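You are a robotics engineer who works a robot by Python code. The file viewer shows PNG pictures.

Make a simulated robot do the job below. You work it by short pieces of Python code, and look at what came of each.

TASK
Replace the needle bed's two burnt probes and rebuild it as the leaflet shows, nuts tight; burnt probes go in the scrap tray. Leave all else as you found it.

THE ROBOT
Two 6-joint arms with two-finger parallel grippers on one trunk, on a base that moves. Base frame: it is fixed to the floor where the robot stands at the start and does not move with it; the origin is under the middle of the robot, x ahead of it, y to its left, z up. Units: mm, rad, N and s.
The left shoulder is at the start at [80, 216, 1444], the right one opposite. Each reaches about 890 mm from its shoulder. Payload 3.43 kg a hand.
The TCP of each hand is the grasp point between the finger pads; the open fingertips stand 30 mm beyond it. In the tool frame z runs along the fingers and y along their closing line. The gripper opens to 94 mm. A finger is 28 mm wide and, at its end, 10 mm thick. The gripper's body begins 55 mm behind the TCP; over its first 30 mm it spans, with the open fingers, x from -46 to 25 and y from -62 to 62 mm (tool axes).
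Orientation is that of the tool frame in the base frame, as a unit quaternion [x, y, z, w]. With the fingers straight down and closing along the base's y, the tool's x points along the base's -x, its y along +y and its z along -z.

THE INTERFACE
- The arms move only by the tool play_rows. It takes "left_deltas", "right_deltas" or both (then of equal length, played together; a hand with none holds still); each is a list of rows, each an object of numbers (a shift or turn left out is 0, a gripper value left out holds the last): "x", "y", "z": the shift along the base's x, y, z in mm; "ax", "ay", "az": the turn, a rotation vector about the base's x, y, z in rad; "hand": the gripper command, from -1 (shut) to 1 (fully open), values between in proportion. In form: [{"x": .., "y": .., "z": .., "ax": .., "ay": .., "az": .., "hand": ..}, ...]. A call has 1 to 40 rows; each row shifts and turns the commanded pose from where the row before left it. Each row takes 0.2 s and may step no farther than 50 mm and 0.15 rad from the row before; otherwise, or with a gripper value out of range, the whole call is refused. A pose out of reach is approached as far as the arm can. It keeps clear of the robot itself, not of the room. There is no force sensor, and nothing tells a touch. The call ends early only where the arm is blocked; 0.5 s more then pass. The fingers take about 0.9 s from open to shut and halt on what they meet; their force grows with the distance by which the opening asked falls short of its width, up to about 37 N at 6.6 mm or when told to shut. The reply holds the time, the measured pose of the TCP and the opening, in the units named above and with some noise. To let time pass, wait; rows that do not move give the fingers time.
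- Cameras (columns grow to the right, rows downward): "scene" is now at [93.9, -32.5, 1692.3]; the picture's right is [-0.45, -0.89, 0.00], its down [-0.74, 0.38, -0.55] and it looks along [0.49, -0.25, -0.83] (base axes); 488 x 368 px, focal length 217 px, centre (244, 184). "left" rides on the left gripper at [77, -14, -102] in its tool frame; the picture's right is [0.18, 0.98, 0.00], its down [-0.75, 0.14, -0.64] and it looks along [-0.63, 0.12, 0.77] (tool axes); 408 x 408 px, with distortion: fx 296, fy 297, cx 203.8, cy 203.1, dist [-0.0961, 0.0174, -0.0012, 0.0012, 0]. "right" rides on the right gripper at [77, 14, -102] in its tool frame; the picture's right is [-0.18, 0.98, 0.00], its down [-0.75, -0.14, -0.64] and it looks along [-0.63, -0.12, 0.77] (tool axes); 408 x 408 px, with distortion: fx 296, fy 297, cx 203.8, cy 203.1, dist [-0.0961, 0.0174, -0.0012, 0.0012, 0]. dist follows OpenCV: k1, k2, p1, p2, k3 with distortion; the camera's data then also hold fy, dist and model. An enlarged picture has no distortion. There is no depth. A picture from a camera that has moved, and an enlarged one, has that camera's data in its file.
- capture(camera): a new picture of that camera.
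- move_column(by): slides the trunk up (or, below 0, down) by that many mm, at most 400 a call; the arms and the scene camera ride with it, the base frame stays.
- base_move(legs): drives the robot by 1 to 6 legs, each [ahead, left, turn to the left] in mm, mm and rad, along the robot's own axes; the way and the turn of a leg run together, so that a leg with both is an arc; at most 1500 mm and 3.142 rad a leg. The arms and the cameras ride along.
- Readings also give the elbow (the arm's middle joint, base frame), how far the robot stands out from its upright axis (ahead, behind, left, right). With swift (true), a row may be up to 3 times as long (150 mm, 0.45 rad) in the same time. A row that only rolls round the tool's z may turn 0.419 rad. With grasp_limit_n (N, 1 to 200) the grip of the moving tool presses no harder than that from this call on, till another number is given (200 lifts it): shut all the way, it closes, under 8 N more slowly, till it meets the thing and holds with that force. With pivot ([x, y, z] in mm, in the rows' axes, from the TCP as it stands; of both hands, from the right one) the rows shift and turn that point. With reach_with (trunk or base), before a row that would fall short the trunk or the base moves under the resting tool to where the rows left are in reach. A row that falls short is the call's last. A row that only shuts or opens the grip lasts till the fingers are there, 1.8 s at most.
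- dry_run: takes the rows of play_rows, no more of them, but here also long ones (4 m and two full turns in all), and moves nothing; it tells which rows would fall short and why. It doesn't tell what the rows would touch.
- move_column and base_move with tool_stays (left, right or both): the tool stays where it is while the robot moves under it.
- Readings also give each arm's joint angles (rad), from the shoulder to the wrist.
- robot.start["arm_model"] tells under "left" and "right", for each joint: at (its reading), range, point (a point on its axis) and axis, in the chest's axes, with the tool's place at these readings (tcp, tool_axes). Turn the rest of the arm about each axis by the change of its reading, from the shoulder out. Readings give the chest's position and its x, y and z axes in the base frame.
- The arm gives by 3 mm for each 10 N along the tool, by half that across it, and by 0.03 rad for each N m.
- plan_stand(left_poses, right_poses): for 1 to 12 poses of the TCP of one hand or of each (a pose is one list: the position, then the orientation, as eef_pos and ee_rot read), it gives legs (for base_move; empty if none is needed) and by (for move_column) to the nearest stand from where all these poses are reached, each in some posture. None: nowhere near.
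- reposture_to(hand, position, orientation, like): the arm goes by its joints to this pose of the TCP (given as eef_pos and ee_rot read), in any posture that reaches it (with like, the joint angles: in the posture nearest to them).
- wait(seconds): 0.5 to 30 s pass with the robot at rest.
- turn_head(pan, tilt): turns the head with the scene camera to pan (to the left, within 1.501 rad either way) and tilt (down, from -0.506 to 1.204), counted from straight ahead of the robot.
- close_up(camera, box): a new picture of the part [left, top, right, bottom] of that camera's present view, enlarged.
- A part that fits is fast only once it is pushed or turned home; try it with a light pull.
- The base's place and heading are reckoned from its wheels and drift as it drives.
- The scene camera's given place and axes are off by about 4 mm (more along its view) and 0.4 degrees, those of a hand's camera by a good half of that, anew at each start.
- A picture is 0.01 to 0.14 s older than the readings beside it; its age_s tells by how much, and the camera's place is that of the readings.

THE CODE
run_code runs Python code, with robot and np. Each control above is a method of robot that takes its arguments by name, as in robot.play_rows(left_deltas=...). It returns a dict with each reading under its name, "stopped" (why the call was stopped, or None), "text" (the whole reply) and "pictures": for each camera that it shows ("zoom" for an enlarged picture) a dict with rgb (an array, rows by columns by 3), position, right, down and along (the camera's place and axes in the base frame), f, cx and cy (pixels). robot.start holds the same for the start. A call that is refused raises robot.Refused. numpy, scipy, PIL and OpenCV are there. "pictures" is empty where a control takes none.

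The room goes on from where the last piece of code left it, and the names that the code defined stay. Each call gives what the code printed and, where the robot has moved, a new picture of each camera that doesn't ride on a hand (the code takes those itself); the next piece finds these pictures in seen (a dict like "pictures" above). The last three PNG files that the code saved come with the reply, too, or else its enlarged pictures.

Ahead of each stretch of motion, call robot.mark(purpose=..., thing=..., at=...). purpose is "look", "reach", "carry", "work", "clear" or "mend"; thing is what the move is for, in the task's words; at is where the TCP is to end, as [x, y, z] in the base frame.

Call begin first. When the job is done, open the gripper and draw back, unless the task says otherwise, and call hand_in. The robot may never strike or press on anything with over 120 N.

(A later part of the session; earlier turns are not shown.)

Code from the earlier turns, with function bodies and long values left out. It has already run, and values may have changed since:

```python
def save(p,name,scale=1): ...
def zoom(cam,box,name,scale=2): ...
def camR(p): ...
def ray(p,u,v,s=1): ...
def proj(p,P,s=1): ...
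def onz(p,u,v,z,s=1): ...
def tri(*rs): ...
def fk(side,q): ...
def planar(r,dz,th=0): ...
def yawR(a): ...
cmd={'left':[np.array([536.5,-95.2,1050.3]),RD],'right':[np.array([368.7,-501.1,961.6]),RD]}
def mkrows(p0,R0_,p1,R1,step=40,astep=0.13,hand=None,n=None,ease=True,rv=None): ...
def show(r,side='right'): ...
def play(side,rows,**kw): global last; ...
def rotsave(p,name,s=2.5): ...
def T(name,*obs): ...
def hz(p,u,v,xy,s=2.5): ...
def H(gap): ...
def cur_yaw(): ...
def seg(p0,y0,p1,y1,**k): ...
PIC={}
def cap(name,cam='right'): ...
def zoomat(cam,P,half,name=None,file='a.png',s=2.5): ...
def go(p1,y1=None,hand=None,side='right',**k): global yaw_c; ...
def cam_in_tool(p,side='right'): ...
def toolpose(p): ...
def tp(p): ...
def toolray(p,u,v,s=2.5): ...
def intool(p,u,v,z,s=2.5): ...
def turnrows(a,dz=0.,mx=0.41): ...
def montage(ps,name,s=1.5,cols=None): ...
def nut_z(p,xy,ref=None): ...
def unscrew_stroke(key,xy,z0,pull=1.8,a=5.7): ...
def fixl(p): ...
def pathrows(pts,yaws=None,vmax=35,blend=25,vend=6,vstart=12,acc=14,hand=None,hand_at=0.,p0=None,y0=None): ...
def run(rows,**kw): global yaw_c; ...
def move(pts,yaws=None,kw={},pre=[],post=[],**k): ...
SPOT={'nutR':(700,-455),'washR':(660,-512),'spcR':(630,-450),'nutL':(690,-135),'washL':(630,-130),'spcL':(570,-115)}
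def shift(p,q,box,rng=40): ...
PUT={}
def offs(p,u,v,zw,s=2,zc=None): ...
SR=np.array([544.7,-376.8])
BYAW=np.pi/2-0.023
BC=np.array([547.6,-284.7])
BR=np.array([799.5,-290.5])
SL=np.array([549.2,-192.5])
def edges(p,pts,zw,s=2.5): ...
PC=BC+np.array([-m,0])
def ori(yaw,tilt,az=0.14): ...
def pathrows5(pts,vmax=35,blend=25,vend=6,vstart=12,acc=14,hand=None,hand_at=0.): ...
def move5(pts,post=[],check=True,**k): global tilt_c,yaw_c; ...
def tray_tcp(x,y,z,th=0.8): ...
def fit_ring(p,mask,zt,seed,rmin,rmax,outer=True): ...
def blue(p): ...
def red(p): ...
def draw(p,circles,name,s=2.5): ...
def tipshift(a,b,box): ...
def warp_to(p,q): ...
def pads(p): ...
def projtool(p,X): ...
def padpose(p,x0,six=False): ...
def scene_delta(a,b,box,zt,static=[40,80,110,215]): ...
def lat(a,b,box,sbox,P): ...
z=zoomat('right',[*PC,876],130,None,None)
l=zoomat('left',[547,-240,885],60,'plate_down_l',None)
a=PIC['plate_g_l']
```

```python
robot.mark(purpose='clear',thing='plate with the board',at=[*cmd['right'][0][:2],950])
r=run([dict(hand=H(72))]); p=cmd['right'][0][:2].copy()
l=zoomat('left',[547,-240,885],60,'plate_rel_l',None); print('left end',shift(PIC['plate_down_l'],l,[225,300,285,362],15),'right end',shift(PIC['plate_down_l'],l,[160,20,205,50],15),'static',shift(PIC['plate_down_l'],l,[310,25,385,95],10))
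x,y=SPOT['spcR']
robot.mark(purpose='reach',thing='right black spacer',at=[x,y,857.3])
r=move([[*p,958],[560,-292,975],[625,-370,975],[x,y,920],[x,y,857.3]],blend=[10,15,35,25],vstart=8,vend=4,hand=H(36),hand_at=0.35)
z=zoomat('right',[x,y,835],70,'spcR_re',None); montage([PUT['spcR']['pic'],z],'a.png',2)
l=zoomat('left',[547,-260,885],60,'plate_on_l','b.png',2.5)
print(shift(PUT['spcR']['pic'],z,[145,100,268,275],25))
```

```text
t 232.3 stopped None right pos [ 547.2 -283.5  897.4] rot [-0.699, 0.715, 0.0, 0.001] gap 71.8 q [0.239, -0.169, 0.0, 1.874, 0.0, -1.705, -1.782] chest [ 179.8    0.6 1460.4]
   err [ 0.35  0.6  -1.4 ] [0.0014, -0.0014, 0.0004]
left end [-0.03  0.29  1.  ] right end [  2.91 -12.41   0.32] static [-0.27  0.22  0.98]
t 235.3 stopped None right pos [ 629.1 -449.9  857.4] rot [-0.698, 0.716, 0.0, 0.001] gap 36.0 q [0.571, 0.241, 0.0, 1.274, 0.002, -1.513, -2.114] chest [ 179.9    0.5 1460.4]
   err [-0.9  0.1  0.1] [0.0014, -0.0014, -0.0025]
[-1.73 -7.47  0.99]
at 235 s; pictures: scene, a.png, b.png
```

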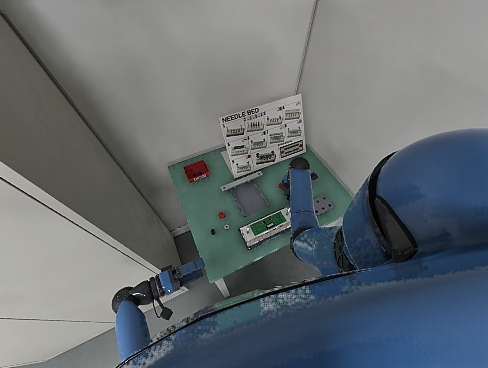

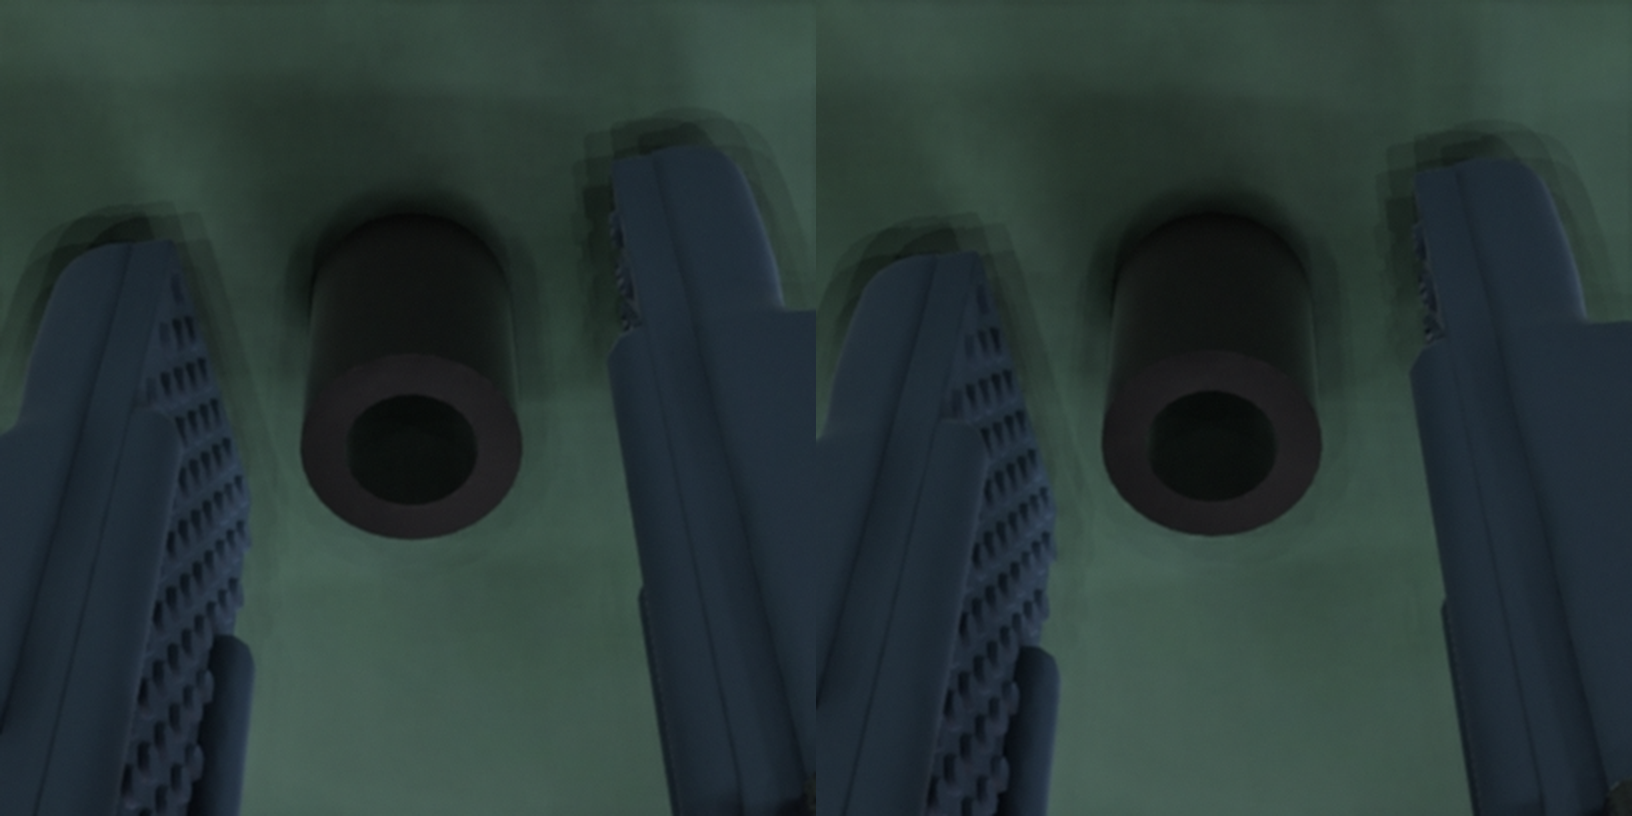

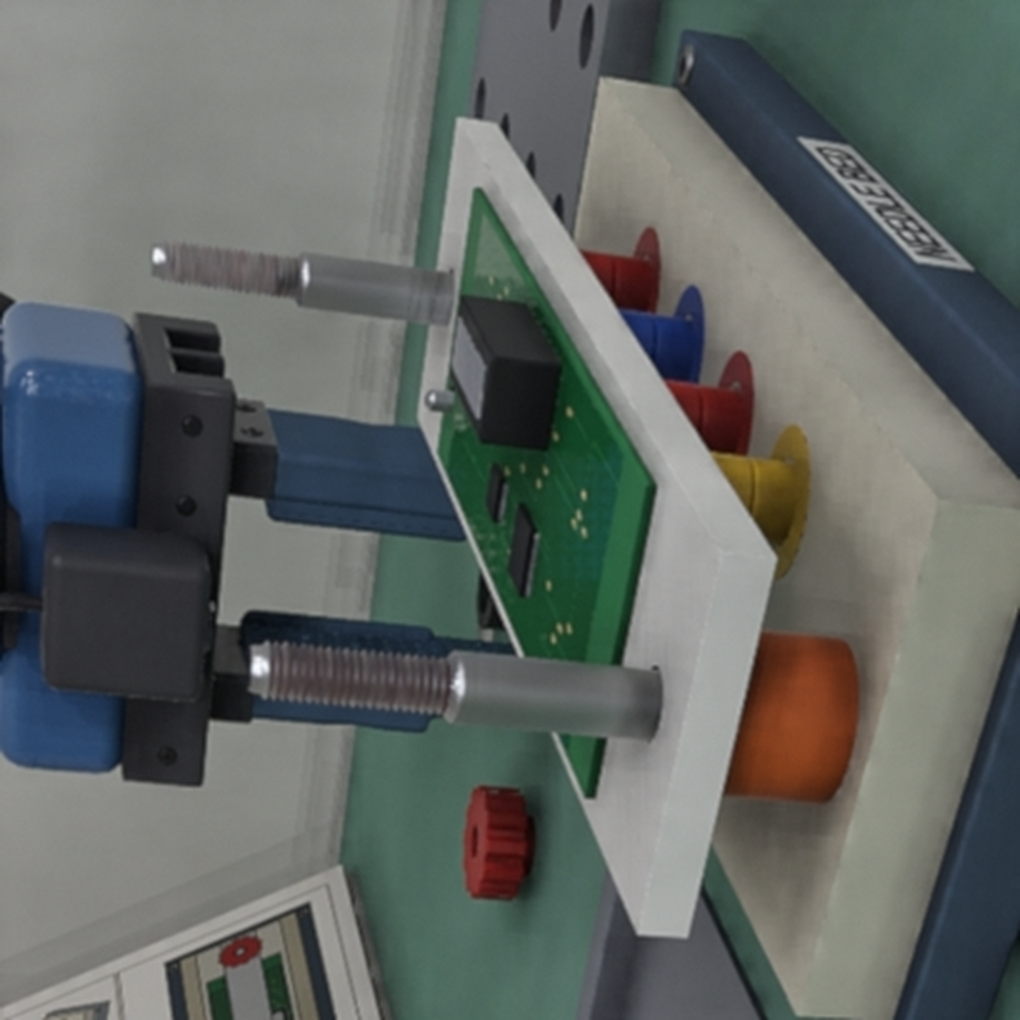

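```python
r=run([dict(hand=-1)])
SRs=PIC['sR_up']['cmd'][0][:2].copy(); print(SRs)
robot.mark(purpose='carry',thing='right black spacer onto its stud',at=[*SRs,916])
r=move([[x,y,930],[590,-420,987],[*SRs,987],[*SRs,981]],blend=[30,25,4],vmax=28,vstart=6,vend=3)
l=zoomat('left',[*SR,940],35,'sR_re_l',None); z=zoomat('right',[*SR,945],70,'sR_re',None)
montage([PIC['sR_up_l'],l,PIC['sR_up'],z],'a.png',1.7,2)
```

```text
t 236.3 stopped None right pos [ 629.4 -449.9  857.3] rot [-0.698, 0.716, -0.001, 0.002] gap 16.8 q [0.571, 0.241, 0.0, 1.272, 0.002, -1.511, -2.114] chest [ 179.9    0.6 1460.4]
   err [-0.6  0.1  0. ] [0.0014, -0.0043, -0.0025]
[ 545.7 -376. ]
t 238.7 stopped None right pos [ 546.7 -375.5  980.2] rot [-0.699, 0.715, -0.001, 0.0] gap 16.8 q [0.517, -0.049, 0.0, 2.016, 0.002, -1.965, -2.059] chest [ 180.     0.4 1460.4]
   err [ 1.   0.5 -0.8] [-0.0014, -0.0014, 0.0004]
at 239 s; pictures: scene, a.png
```

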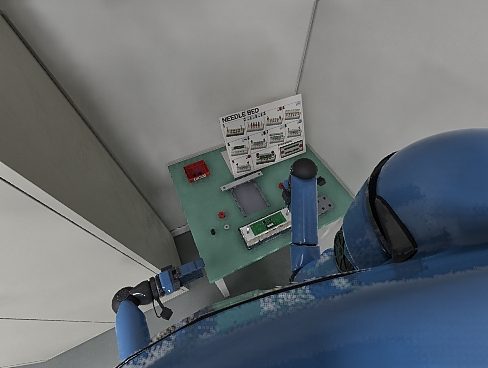

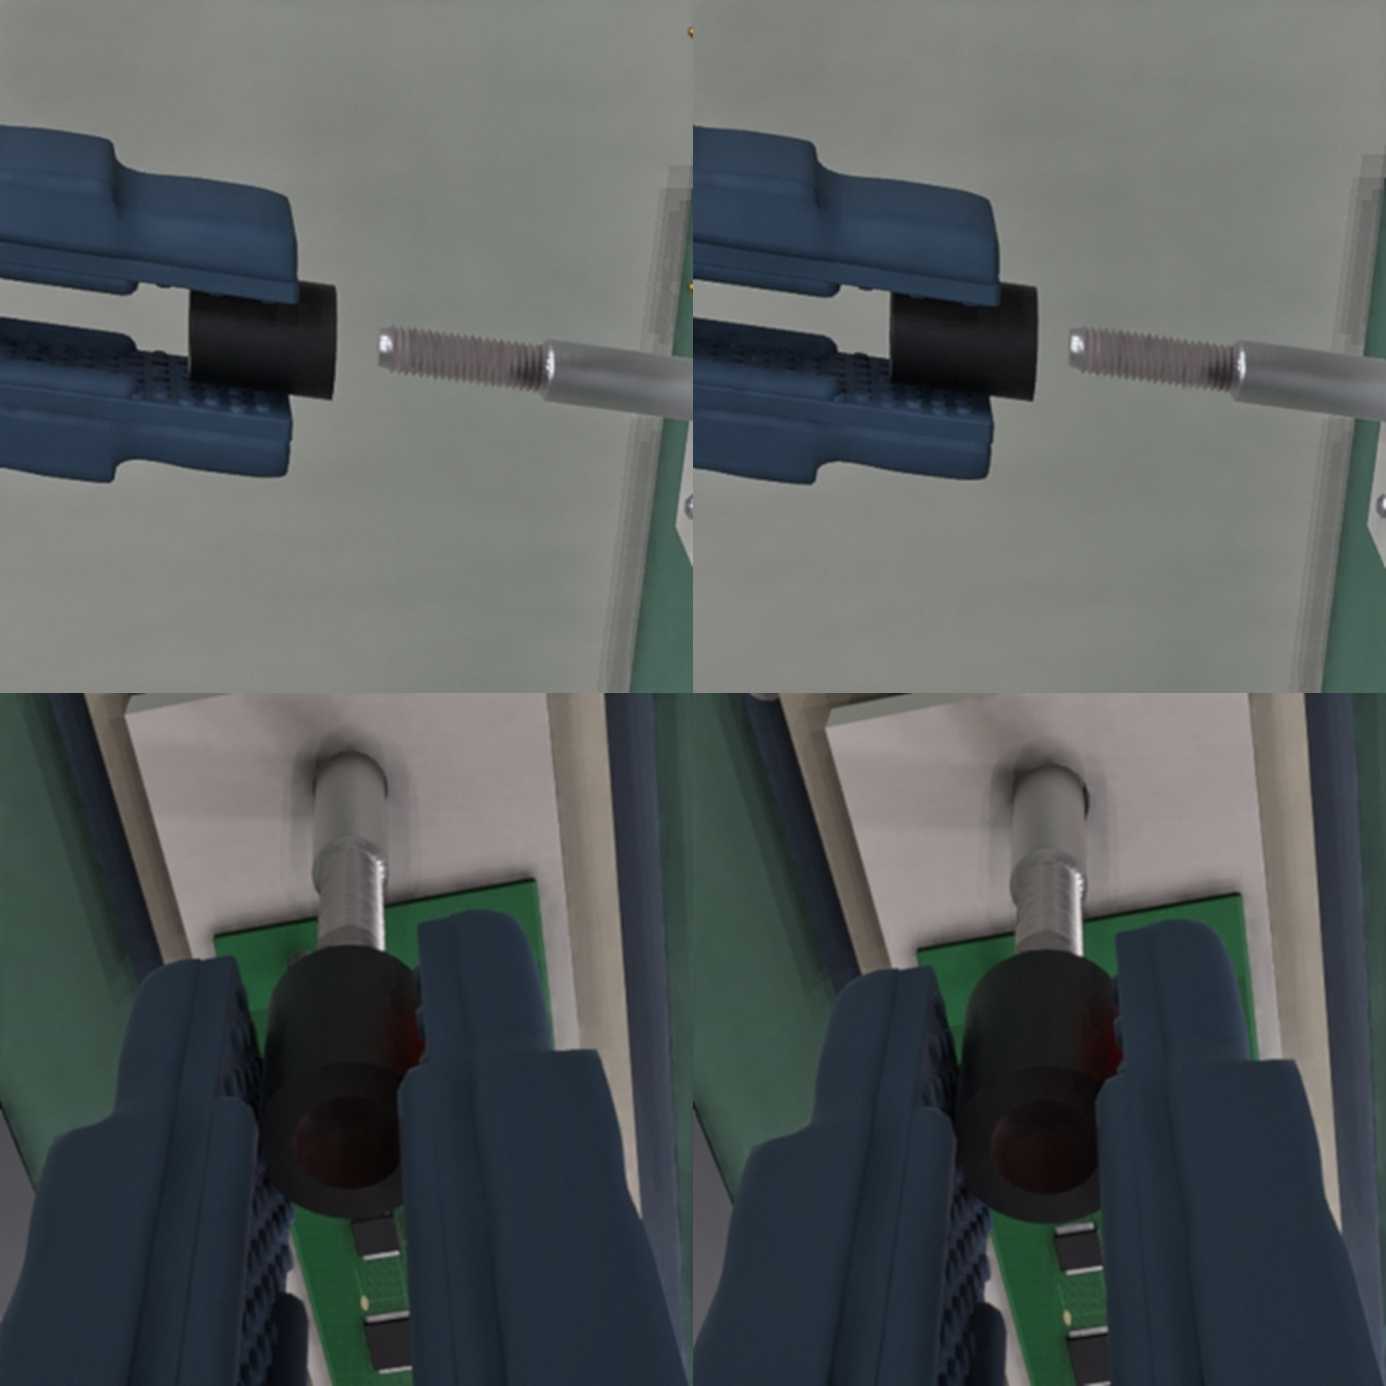

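```python
r=run([dict(z=-2.5),dict(z=-3),dict(z=-4),dict(z=-7),dict(z=-9),dict(z=-6),dict(z=-4),dict(z=-5),dict(z=-8),dict(z=-8),dict(z=-5),dict(z=-3.5),dict()])
l=zoomat('left',[*SR,905],40,'sR_dn_l',None); z=zoomat('right',[*SR,905],80,'sR_dn',None); print(cmd['right'][0])
montage([PIC['sR_l'],l,PIC['sR_g'],z],'a.png',1.7,2)
```

```text
t 241.4 stopped None right pos [ 546.1 -376.3  914.3] rot [-0.698, 0.716, -0.001, 0.001] gap 16.8 q [0.517, -0.08, 0.0, 1.841, 0.002, -1.759, -2.059] chest [ 179.9    0.5 1460.4]
   err [ 0.4 -0.3 -1.7] [-0.0, -0.0028, -0.0025]
[ 545.7 -376.   916. ]
at 241 s; pictures: scene, a.png
```

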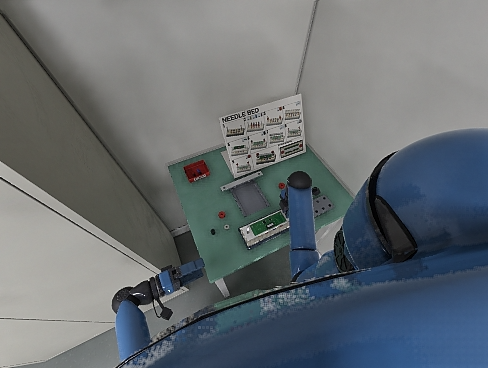

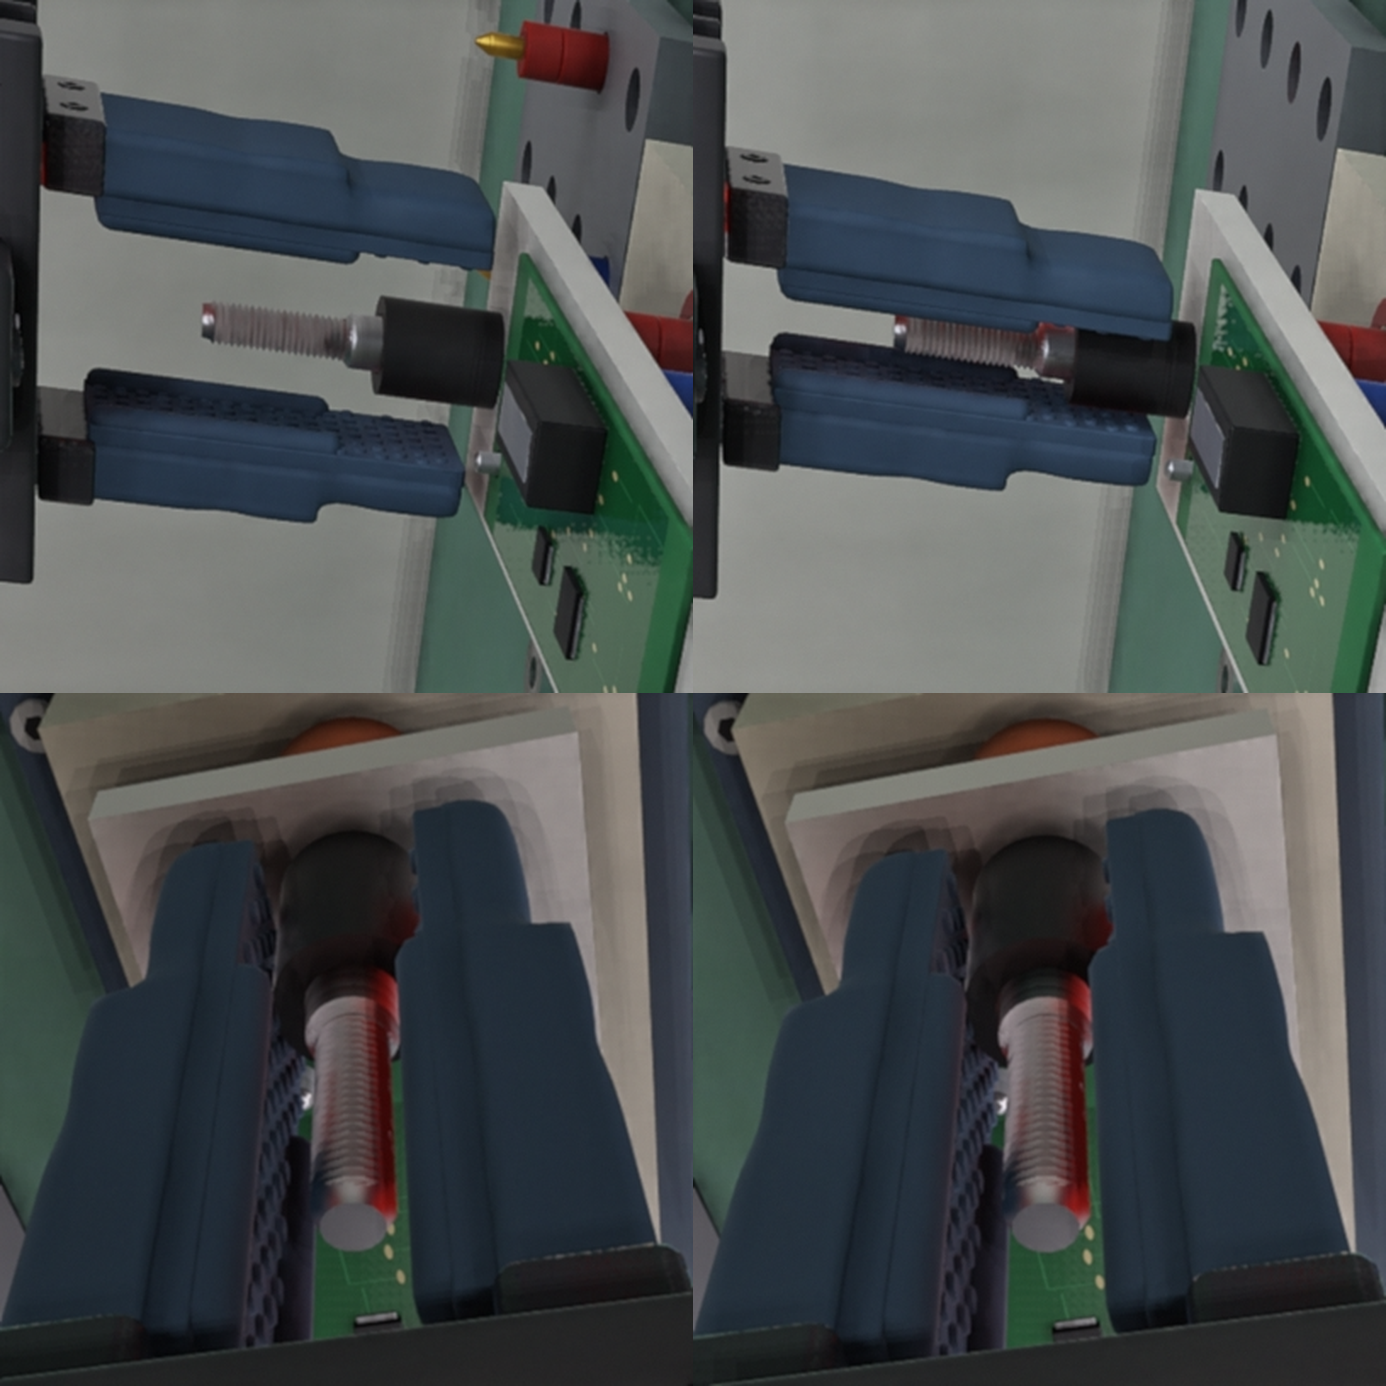

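```python
robot.mark(purpose='clear',thing='right black spacer',at=[*SRs,979])
r=run([dict(hand=H(36))])
x,y=SPOT['spcL']
robot.mark(purpose='reach',thing='left black spacer',at=[x,y,857.5])
r=move([[*SRs,981],[575,-335,981],[622,-170,979],[x,y,920],[x,y,857.5]],blend=[8,15,40,25],vstart=8,vend=4)
z=zoomat('right',[x,y,835],70,'spcL_re',None); montage([PUT['spcL']['pic'],z],'a.png',2)
print(shift(PUT['spcL']['pic'],z,[160,108,285,282],25))
```

```text
t 242.2 stopped None right pos [ 546.3 -376.4  914. ] rot [-0.698, 0.716, -0.001, 0.001] gap 35.9 q [0.517, -0.08, 0.0, 1.841, 0.002, -1.759, -2.059] chest [ 179.9    0.5 1460.4]
   err [ 0.6 -0.4 -2. ] [-0.0, -0.0028, -0.0025]
t 245.9 stopped None right pos [634.9 -71.9 856.1] rot [-0.698, 0.716, -0.001, 0.001] gap 35.9 q [-0.363, 0.129, 0.0, 1.412, 0.0, -1.541, -1.18] chest [ 179.9    0.7 1460.4]
   err [-0.1  0.1 -1.4] [-0.0, -0.0028, -0.0025]
[1.2  0.99 0.99]
at 246 s; pictures: scene, a.png
```

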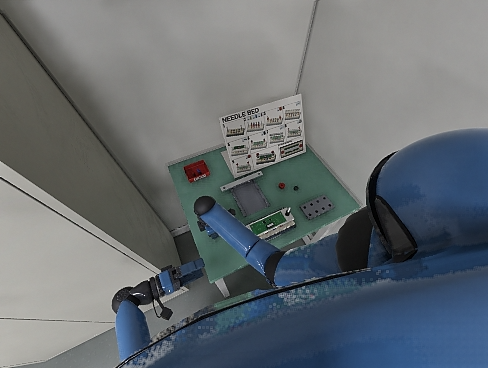

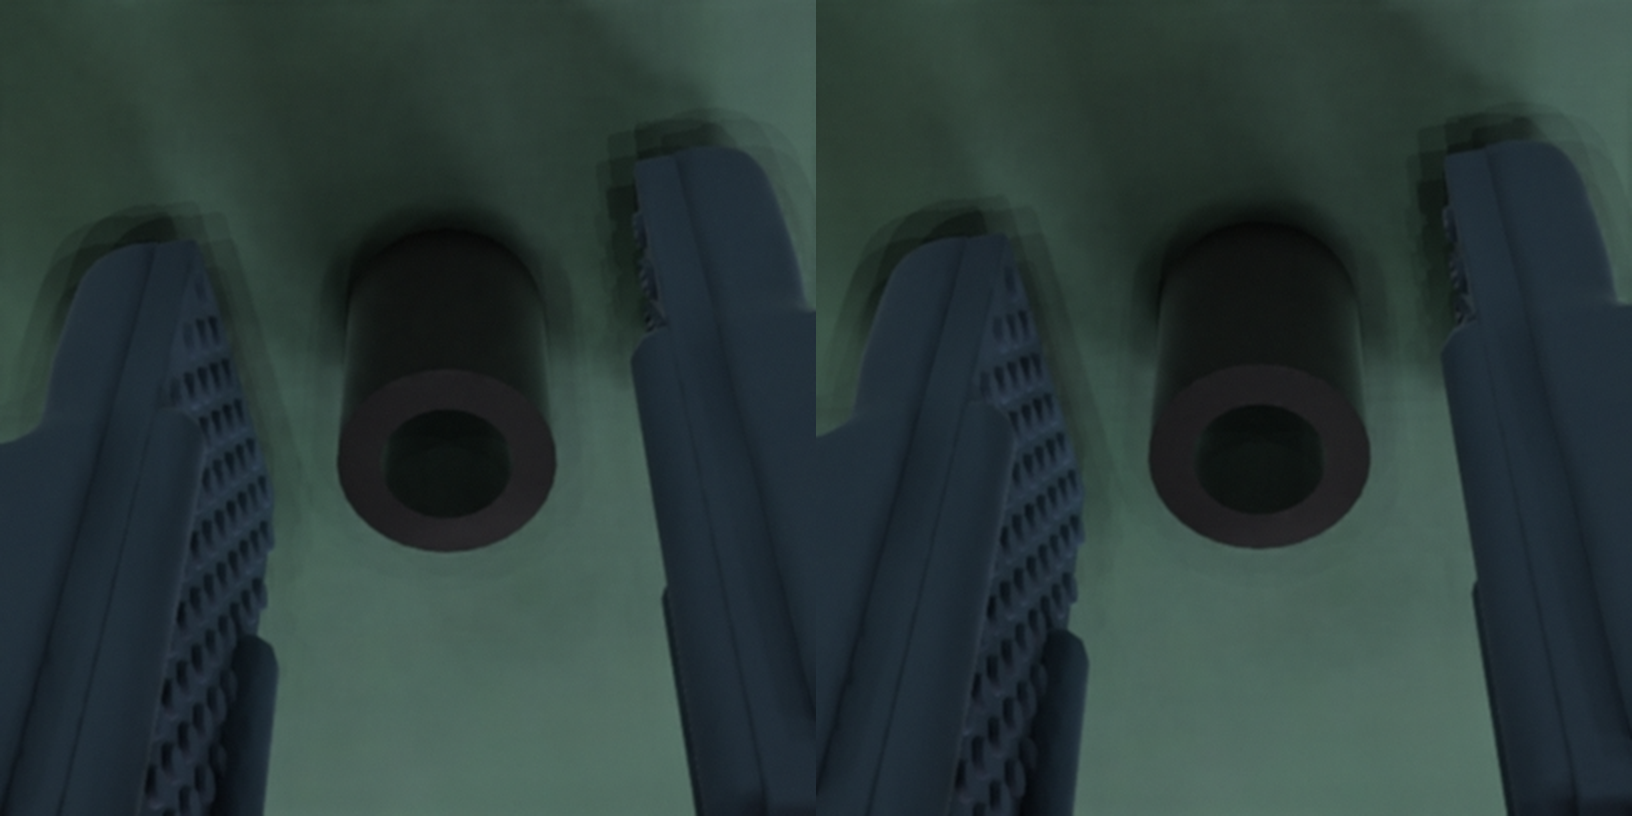

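```python
r=run([dict(hand=-1)])
robot.mark(purpose='carry',thing='left black spacer onto its stud',at=[*SL,916])
r=move([[x,y,930],[595,-135,987],[*SL,987],[*SL,980]],blend=[30,25,4],vmax=28,vstart=6,vend=3)
l=zoomat('left',[*SL,940],40,'sL_re_l','a.png',2.5); z=zoomat('right',[*SL,935],60,'sL_re','b.png',2.5)
```

```text
t 246.6 stopped None right pos [633.6 -71.9 853.7] rot [-0.698, 0.716, -0.001, 0.001] gap 16.9 q [-0.363, 0.131, 0.0, 1.41, 0.0, -1.538, -1.18] chest [ 179.9    0.6 1460.4]
   err [-1.4  0.1 -3.8] [-0.0, -0.0028, -0.0025]
t 249.2 stopped None right pos [ 548.5 -193.1  979.3] rot [-0.698, 0.716, -0.001, 0.001] gap 16.9 q [-0.077, -0.152, 0.0, 2.115, 0.0, -1.962, -1.466] chest [ 179.9    0.6 1460.4]
   err [-0.7 -0.6 -0.7] [-0.0, -0.0028, -0.0025]
at 249 s; pictures: scene, a.png, b.png
```

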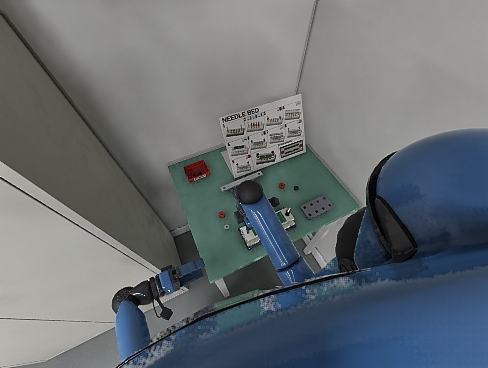

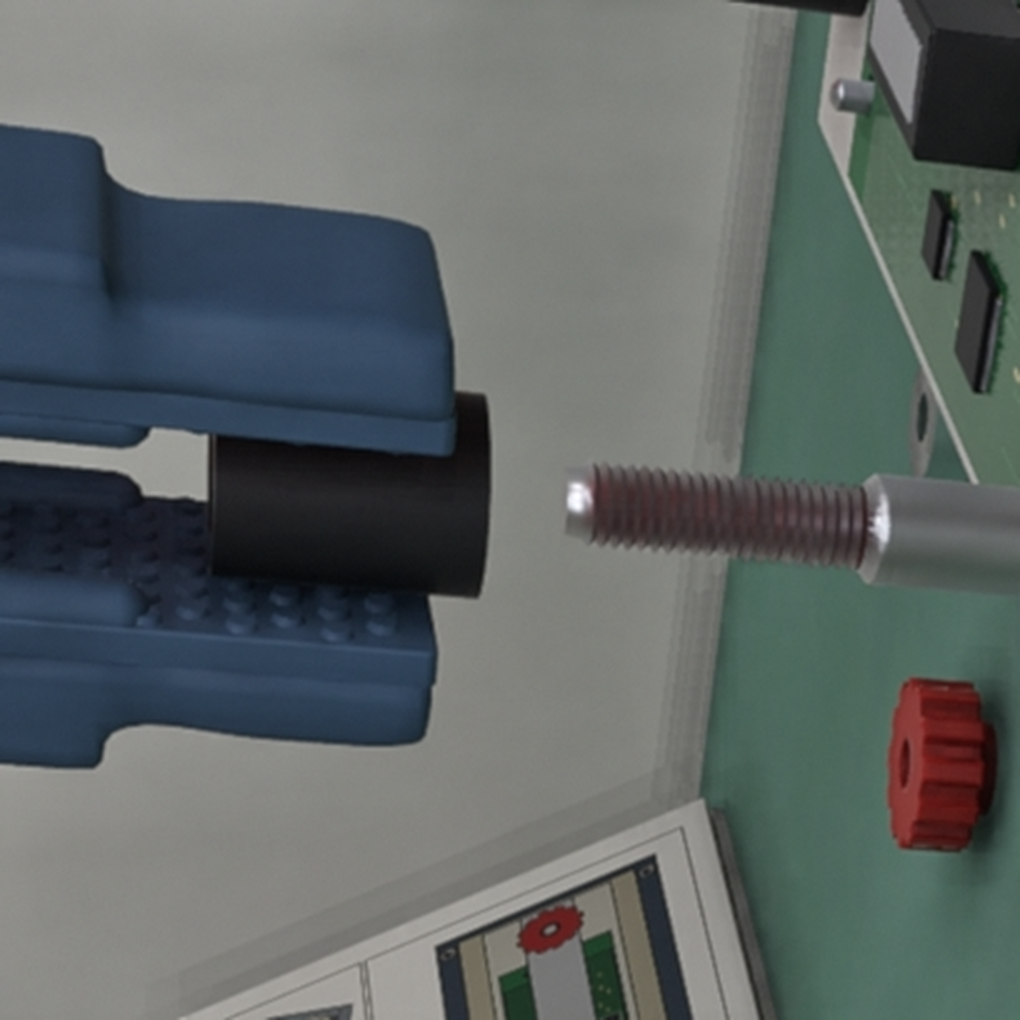

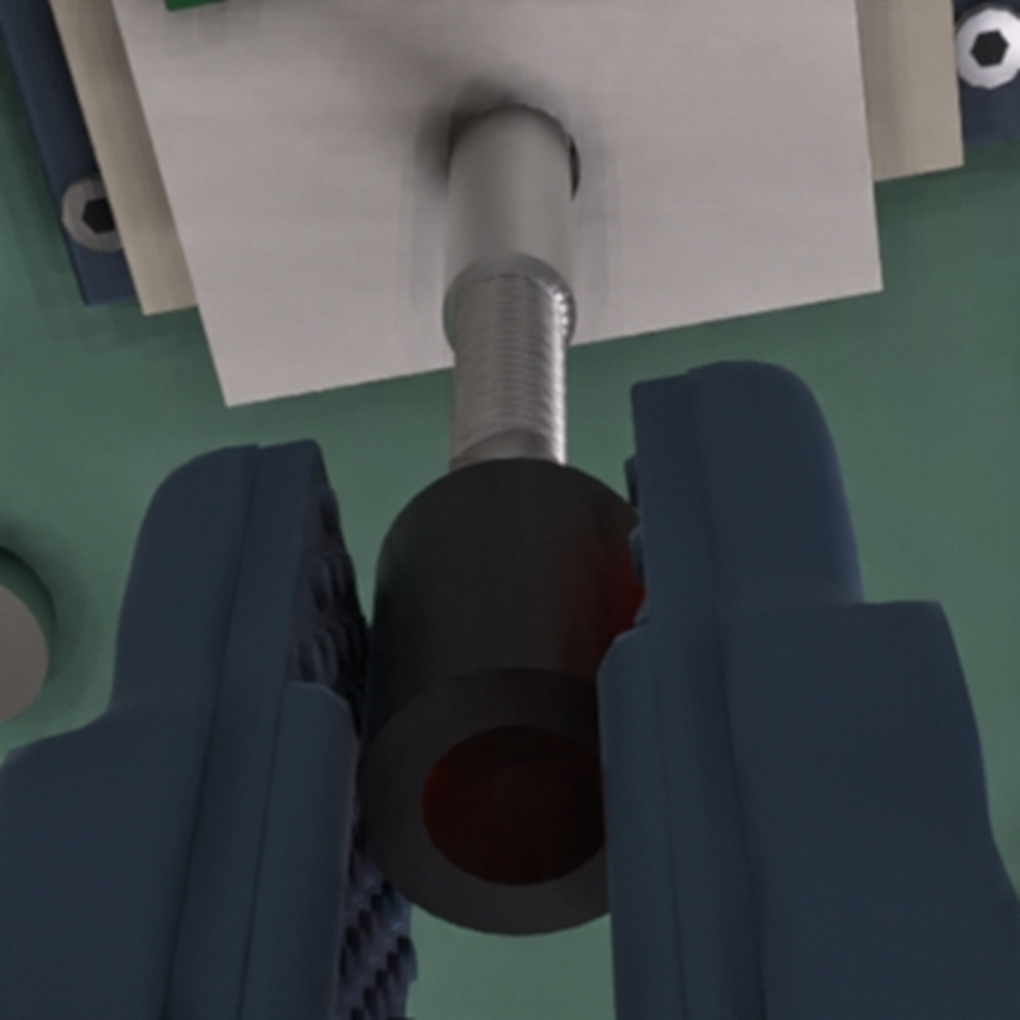

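```python
ft=(hz(l,452,452,[540.5,-178.5],2.5)[2]+hz(l,436,652,[557.6,-178.8],2.5)[2])/2; st_=hz(l,565,503,SL,2.5)[2]; sb=hz(l,484,495,SL,2.5)[2]; sh_=hz(l,878,529,SL,2.5)[2]
print(ft,st_,sb,sh_)
zt=lambda zw:30+ft-zw
print('stud foot',intool(z,510,107,zt(st_-59.4))-[4.93,0.85,0],'shoulder',intool(z,509,254,zt(sh_))-[4.93,0.85,0])
print('spacer top',intool(z,518,805,zt(sb+24)),'spacer bottom',intool(z,513,458,zt(sb))-[8.85,1.55,0])
```

```text
948.495727825861 936.1032902763945 943.6446608336589 906.0707230484198
stud foot [  3.01  -0.37 101.79] shoulder [ 2.59 -0.46 72.43]
spacer top [ 1.26 -0.11 10.85] spacer bottom [ 1.16 -0.33 34.85]
at 249 s; pictures: none, as the robot has not moved
```

```python
r=run([dict(x=0.25,y=-1.0,z=-3),dict(z=-3.5),dict(z=-4),dict(z=-7),dict(z=-10),dict(z=-6.5),dict(z=-4),dict(z=-5),dict(z=-8),dict(z=-8),dict(z=-5),dict(z=-3),dict()])
l=zoomat('left',[*SL,905],50,'sL_dn_l',None); z=zoomat('right',[*SL,905],80,'sL_dn',None); print(cmd['right'][0])
montage([PIC['sL_l'],l,PIC['sL_g'],z],'a.png',1.7,2)
```

```text
t 251.9 stopped None right pos [ 549.6 -193.9  913.2] rot [-0.698, 0.716, -0.001, 0.001] gap 16.9 q [-0.075, -0.182, 0.0, 1.93, -0.002, -1.747, -1.468] chest [ 178.9   -0.5 1460.3]
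   err [ 0.15 -0.4   0.2 ] [-0.0, -0.0028, -0.0025]
[ 549.45 -193.5   913.  ]
at 252 s; pictures: scene, a.png
```

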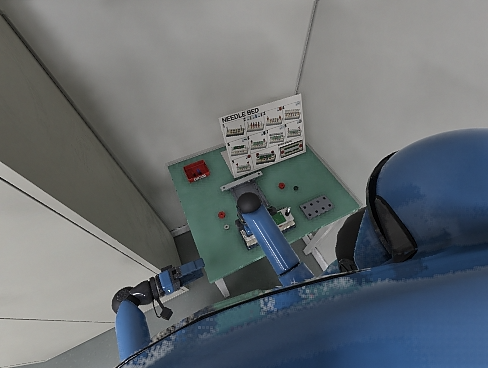

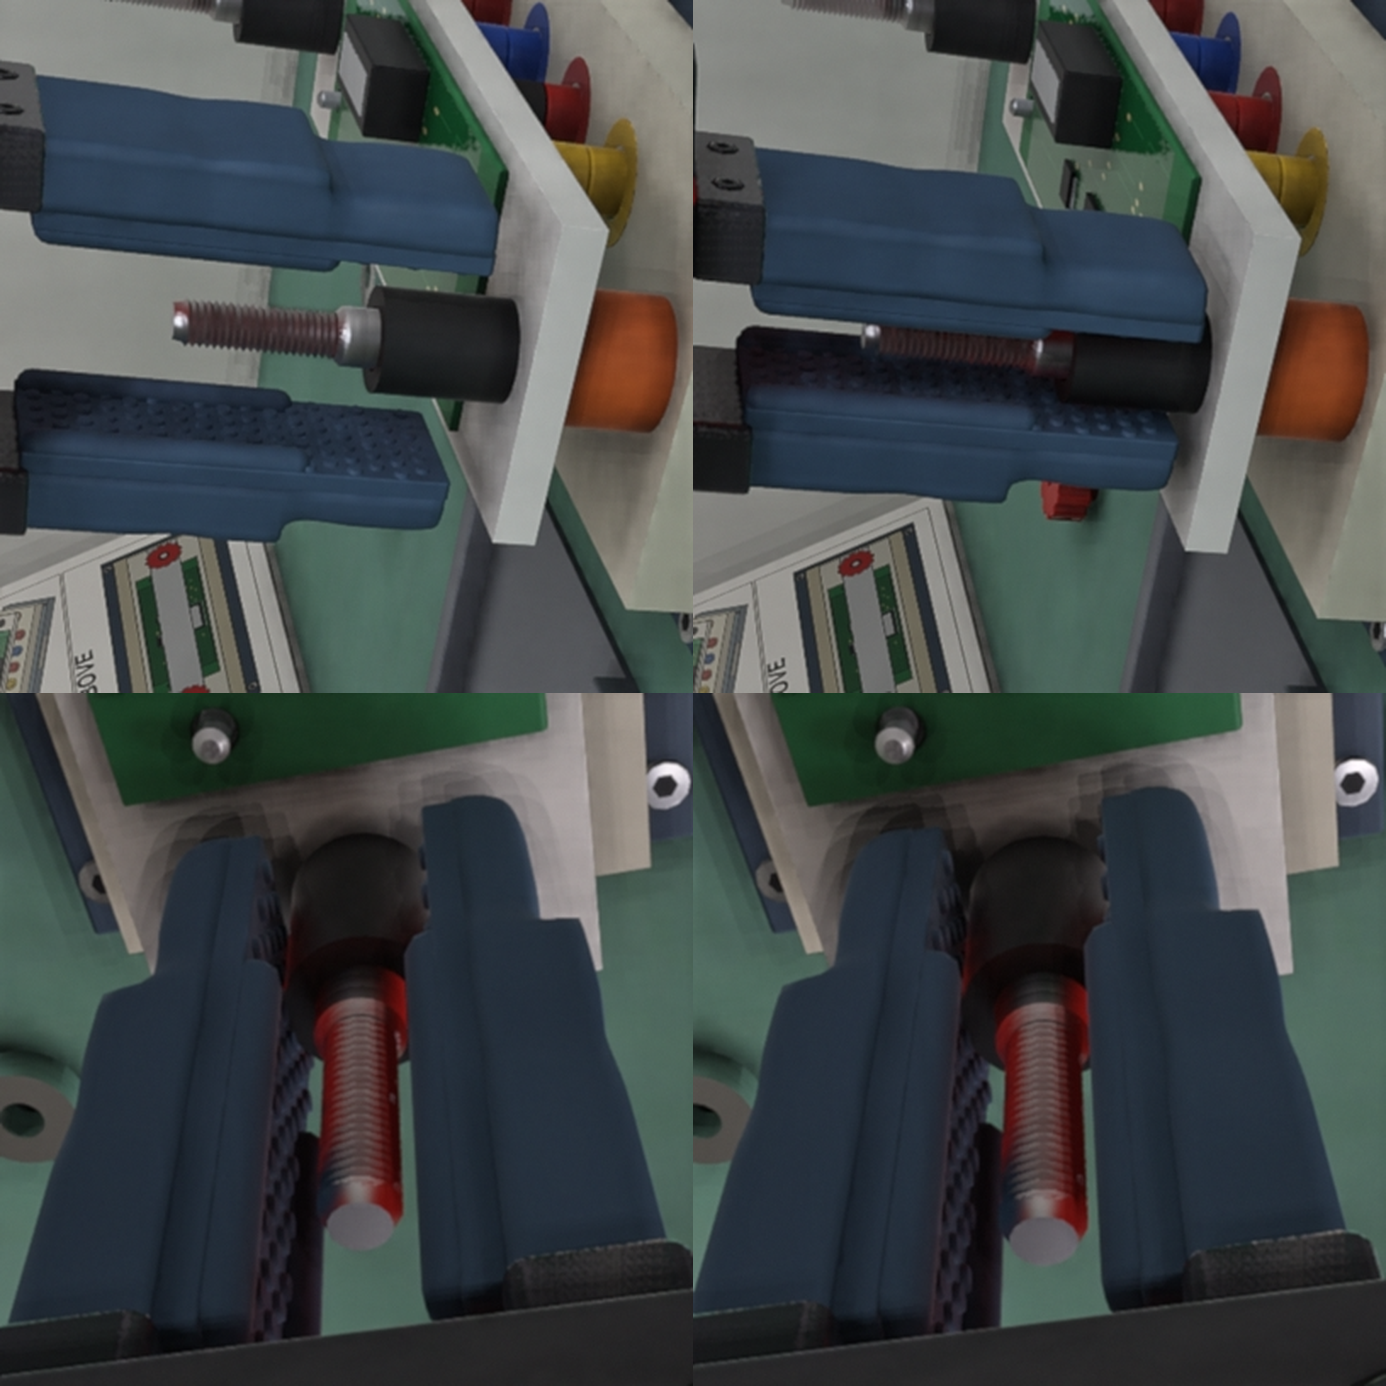

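```python
p=cmd['right'][0][:2].copy()
robot.mark(purpose='clear',thing='left black spacer',at=[*p,979])
r=run([dict(hand=H(36))])
robot.mark(purpose='reach',thing='bar',at=[*BR,874.5])
r=move([[*p,981],[640,-228,979],[*BR,915],[*BR,874.5]],[BYAW,BYAW,BYAW+0.008,BYAW+0.008],blend=[10,40,22],vstart=8,vend=4)
z=zoomat('right',[*BR,850],130,'bar_re0',None); l=zoomat('left',[800,-280,845],45,'bar_re0_l',None)
montage([PIC['bar_rest2_l'],l],'a.png',2); montage([PIC['bar_rest2'],z],'b.png',2)
```

```text
t 252.9 stopped None right pos [ 549.8 -193.7  913. ] rot [-0.698, 0.716, -0.001, 0.001] gap 35.8 q [-0.073, -0.183, 0.0, 1.93, 0.0, -1.747, -1.47] chest [ 179.2   -0.8 1460.7]
   err [ 0.35 -0.2   0.  ] [-0.0, -0.0028, -0.0025]
t 256.1 stopped None right pos [ 800.3 -291.7  873.8] rot [-0.702, 0.712, 0.0, -0.001] gap 35.8 q [0.143, 0.639, 0.0, 0.686, -0.002, -1.328, -1.695] chest [ 179.7   -1.  1460.7]
   err [ 0.8 -1.2 -0.7] [-0.0014, 0.0014, 0.0009]
at 256 s; pictures: scene, a.png, b.png
```

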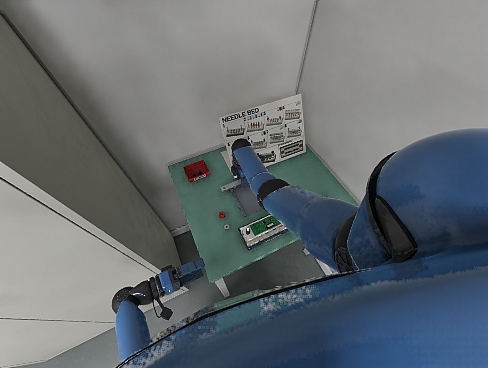

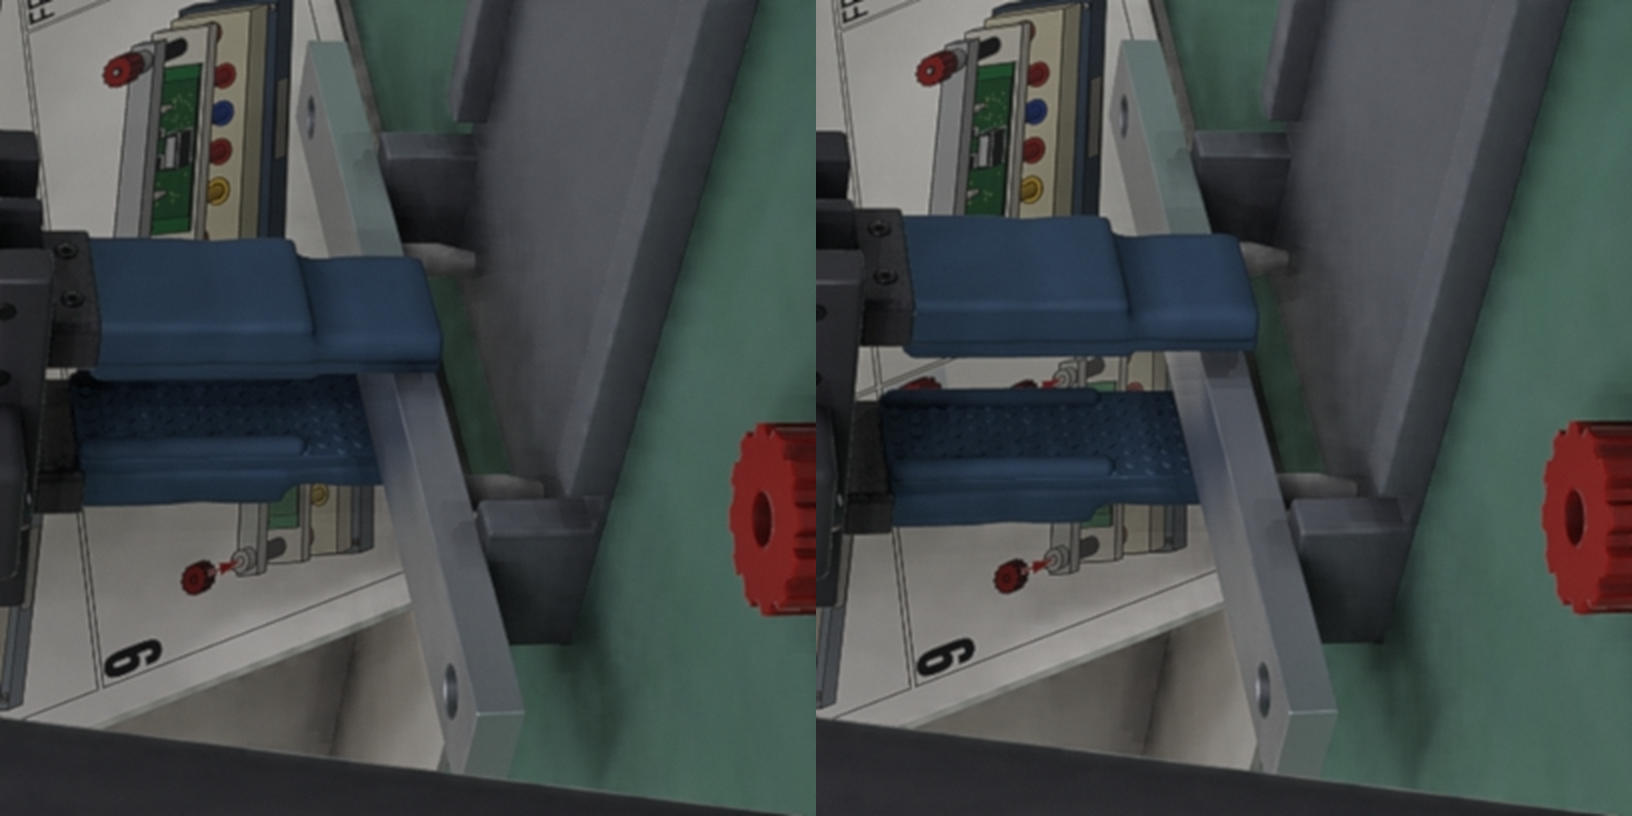

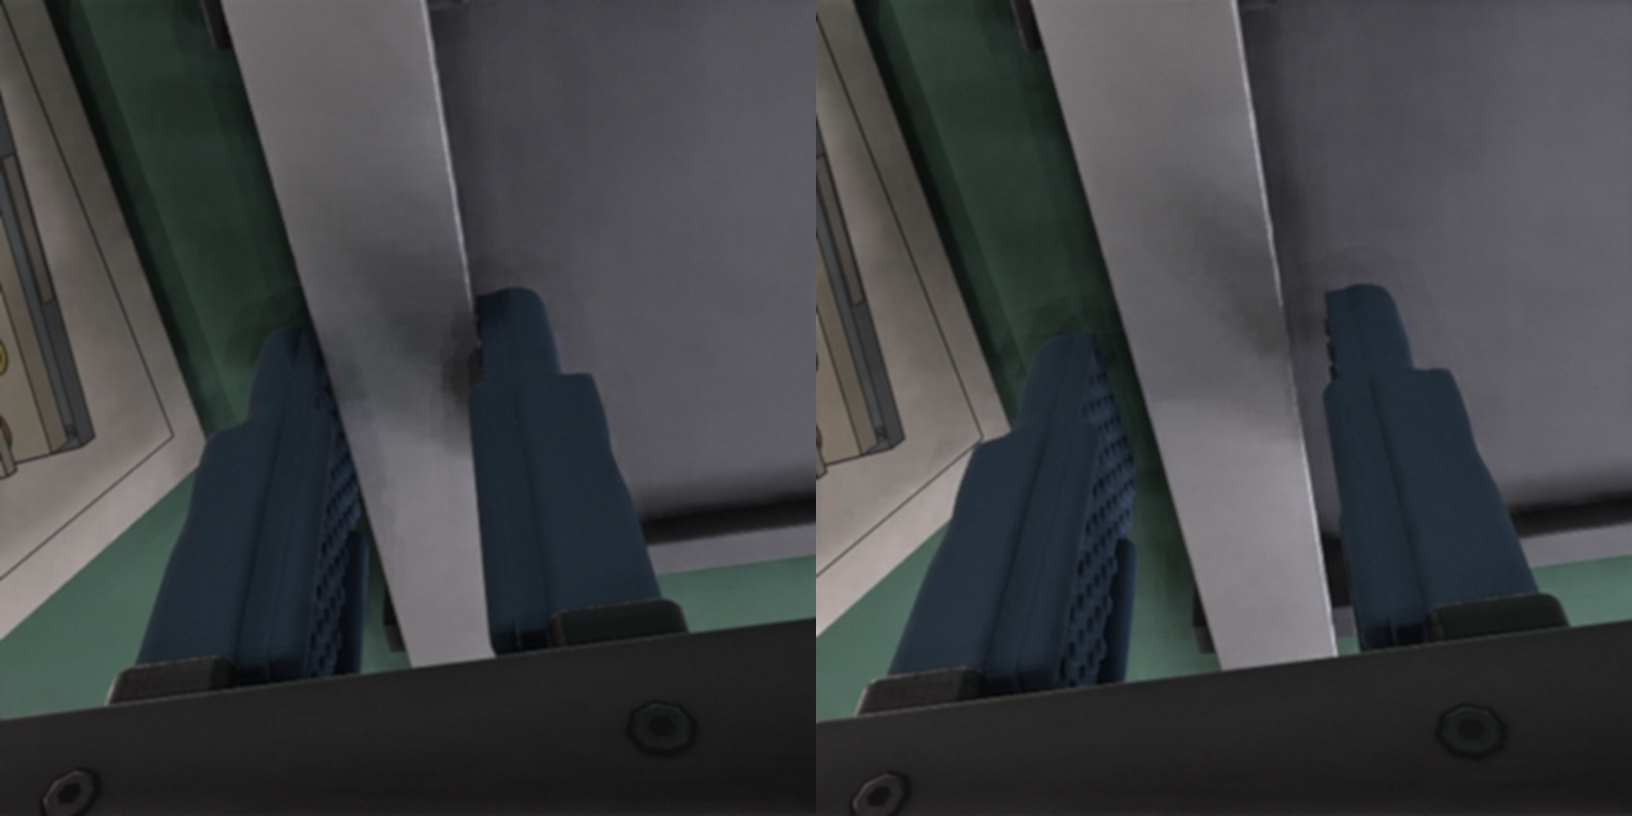

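```python
r=run([dict(hand=-1)])
robot.mark(purpose='carry',thing='bar onto the studs',at=[*BC,932])
P=BC+[-0.3,0.2]
r=move([[*BR,925],[640,-287,980],[*P,980],[*P,972]],[BYAW+0.008,BYAW,BYAW,BYAW],blend=[25,40,5],vmax=30,vstart=4,acc=8,vend=3)
zb=zoomat('right',[*BC,925],110,'bar_re',None); l=zoomat('left',[*SL,935],35,'bar_re_lL',None); l2=zoomat('left',[*SR,935],35,'bar_re_lR',None)
s=zoomat('scene',[547,-200,935],41,'bar_re_s',None)
montage([PIC['bar_up_lL'],l,PIC['bar_up_lR'],l2],'a.png',1.7,2); montage([PIC['bar_up_s'],s],'b.png',2)
print('now - ref',scene_delta(PIC['bar_up_s'],s,[195,155,250,195],950))
```

```text
t 256.9 stopped None right pos [ 800.4 -291.7  873.5] rot [-0.702, 0.712, 0.0, -0.001] gap 23.4 q [0.143, 0.642, 0.0, 0.681, -0.002, -1.325, -1.695] chest [ 179.4   -0.9 1460.7]
   err [ 0.9 -1.2 -1. ] [-0.0014, 0.0014, 0.0009]
t 260.3 stopped None right pos [ 547.4 -284.1  971.1] rot [-0.698, 0.716, -0.001, 0.0] gap 0.2 q [0.239, -0.143, 0.0, 2.082, -0.002, -1.936, -1.784] chest [ 179.5   -1.  1460.7]
   err [ 0.1  0.4 -0.9] [-0.0014, -0.0014, -0.0025]
now - ref (array([-9.09, -0.39]), np.float64(0.19721782207489014), np.float64(0.9929907321929932))
at 260 s; pictures: scene, a.png, b.png
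```

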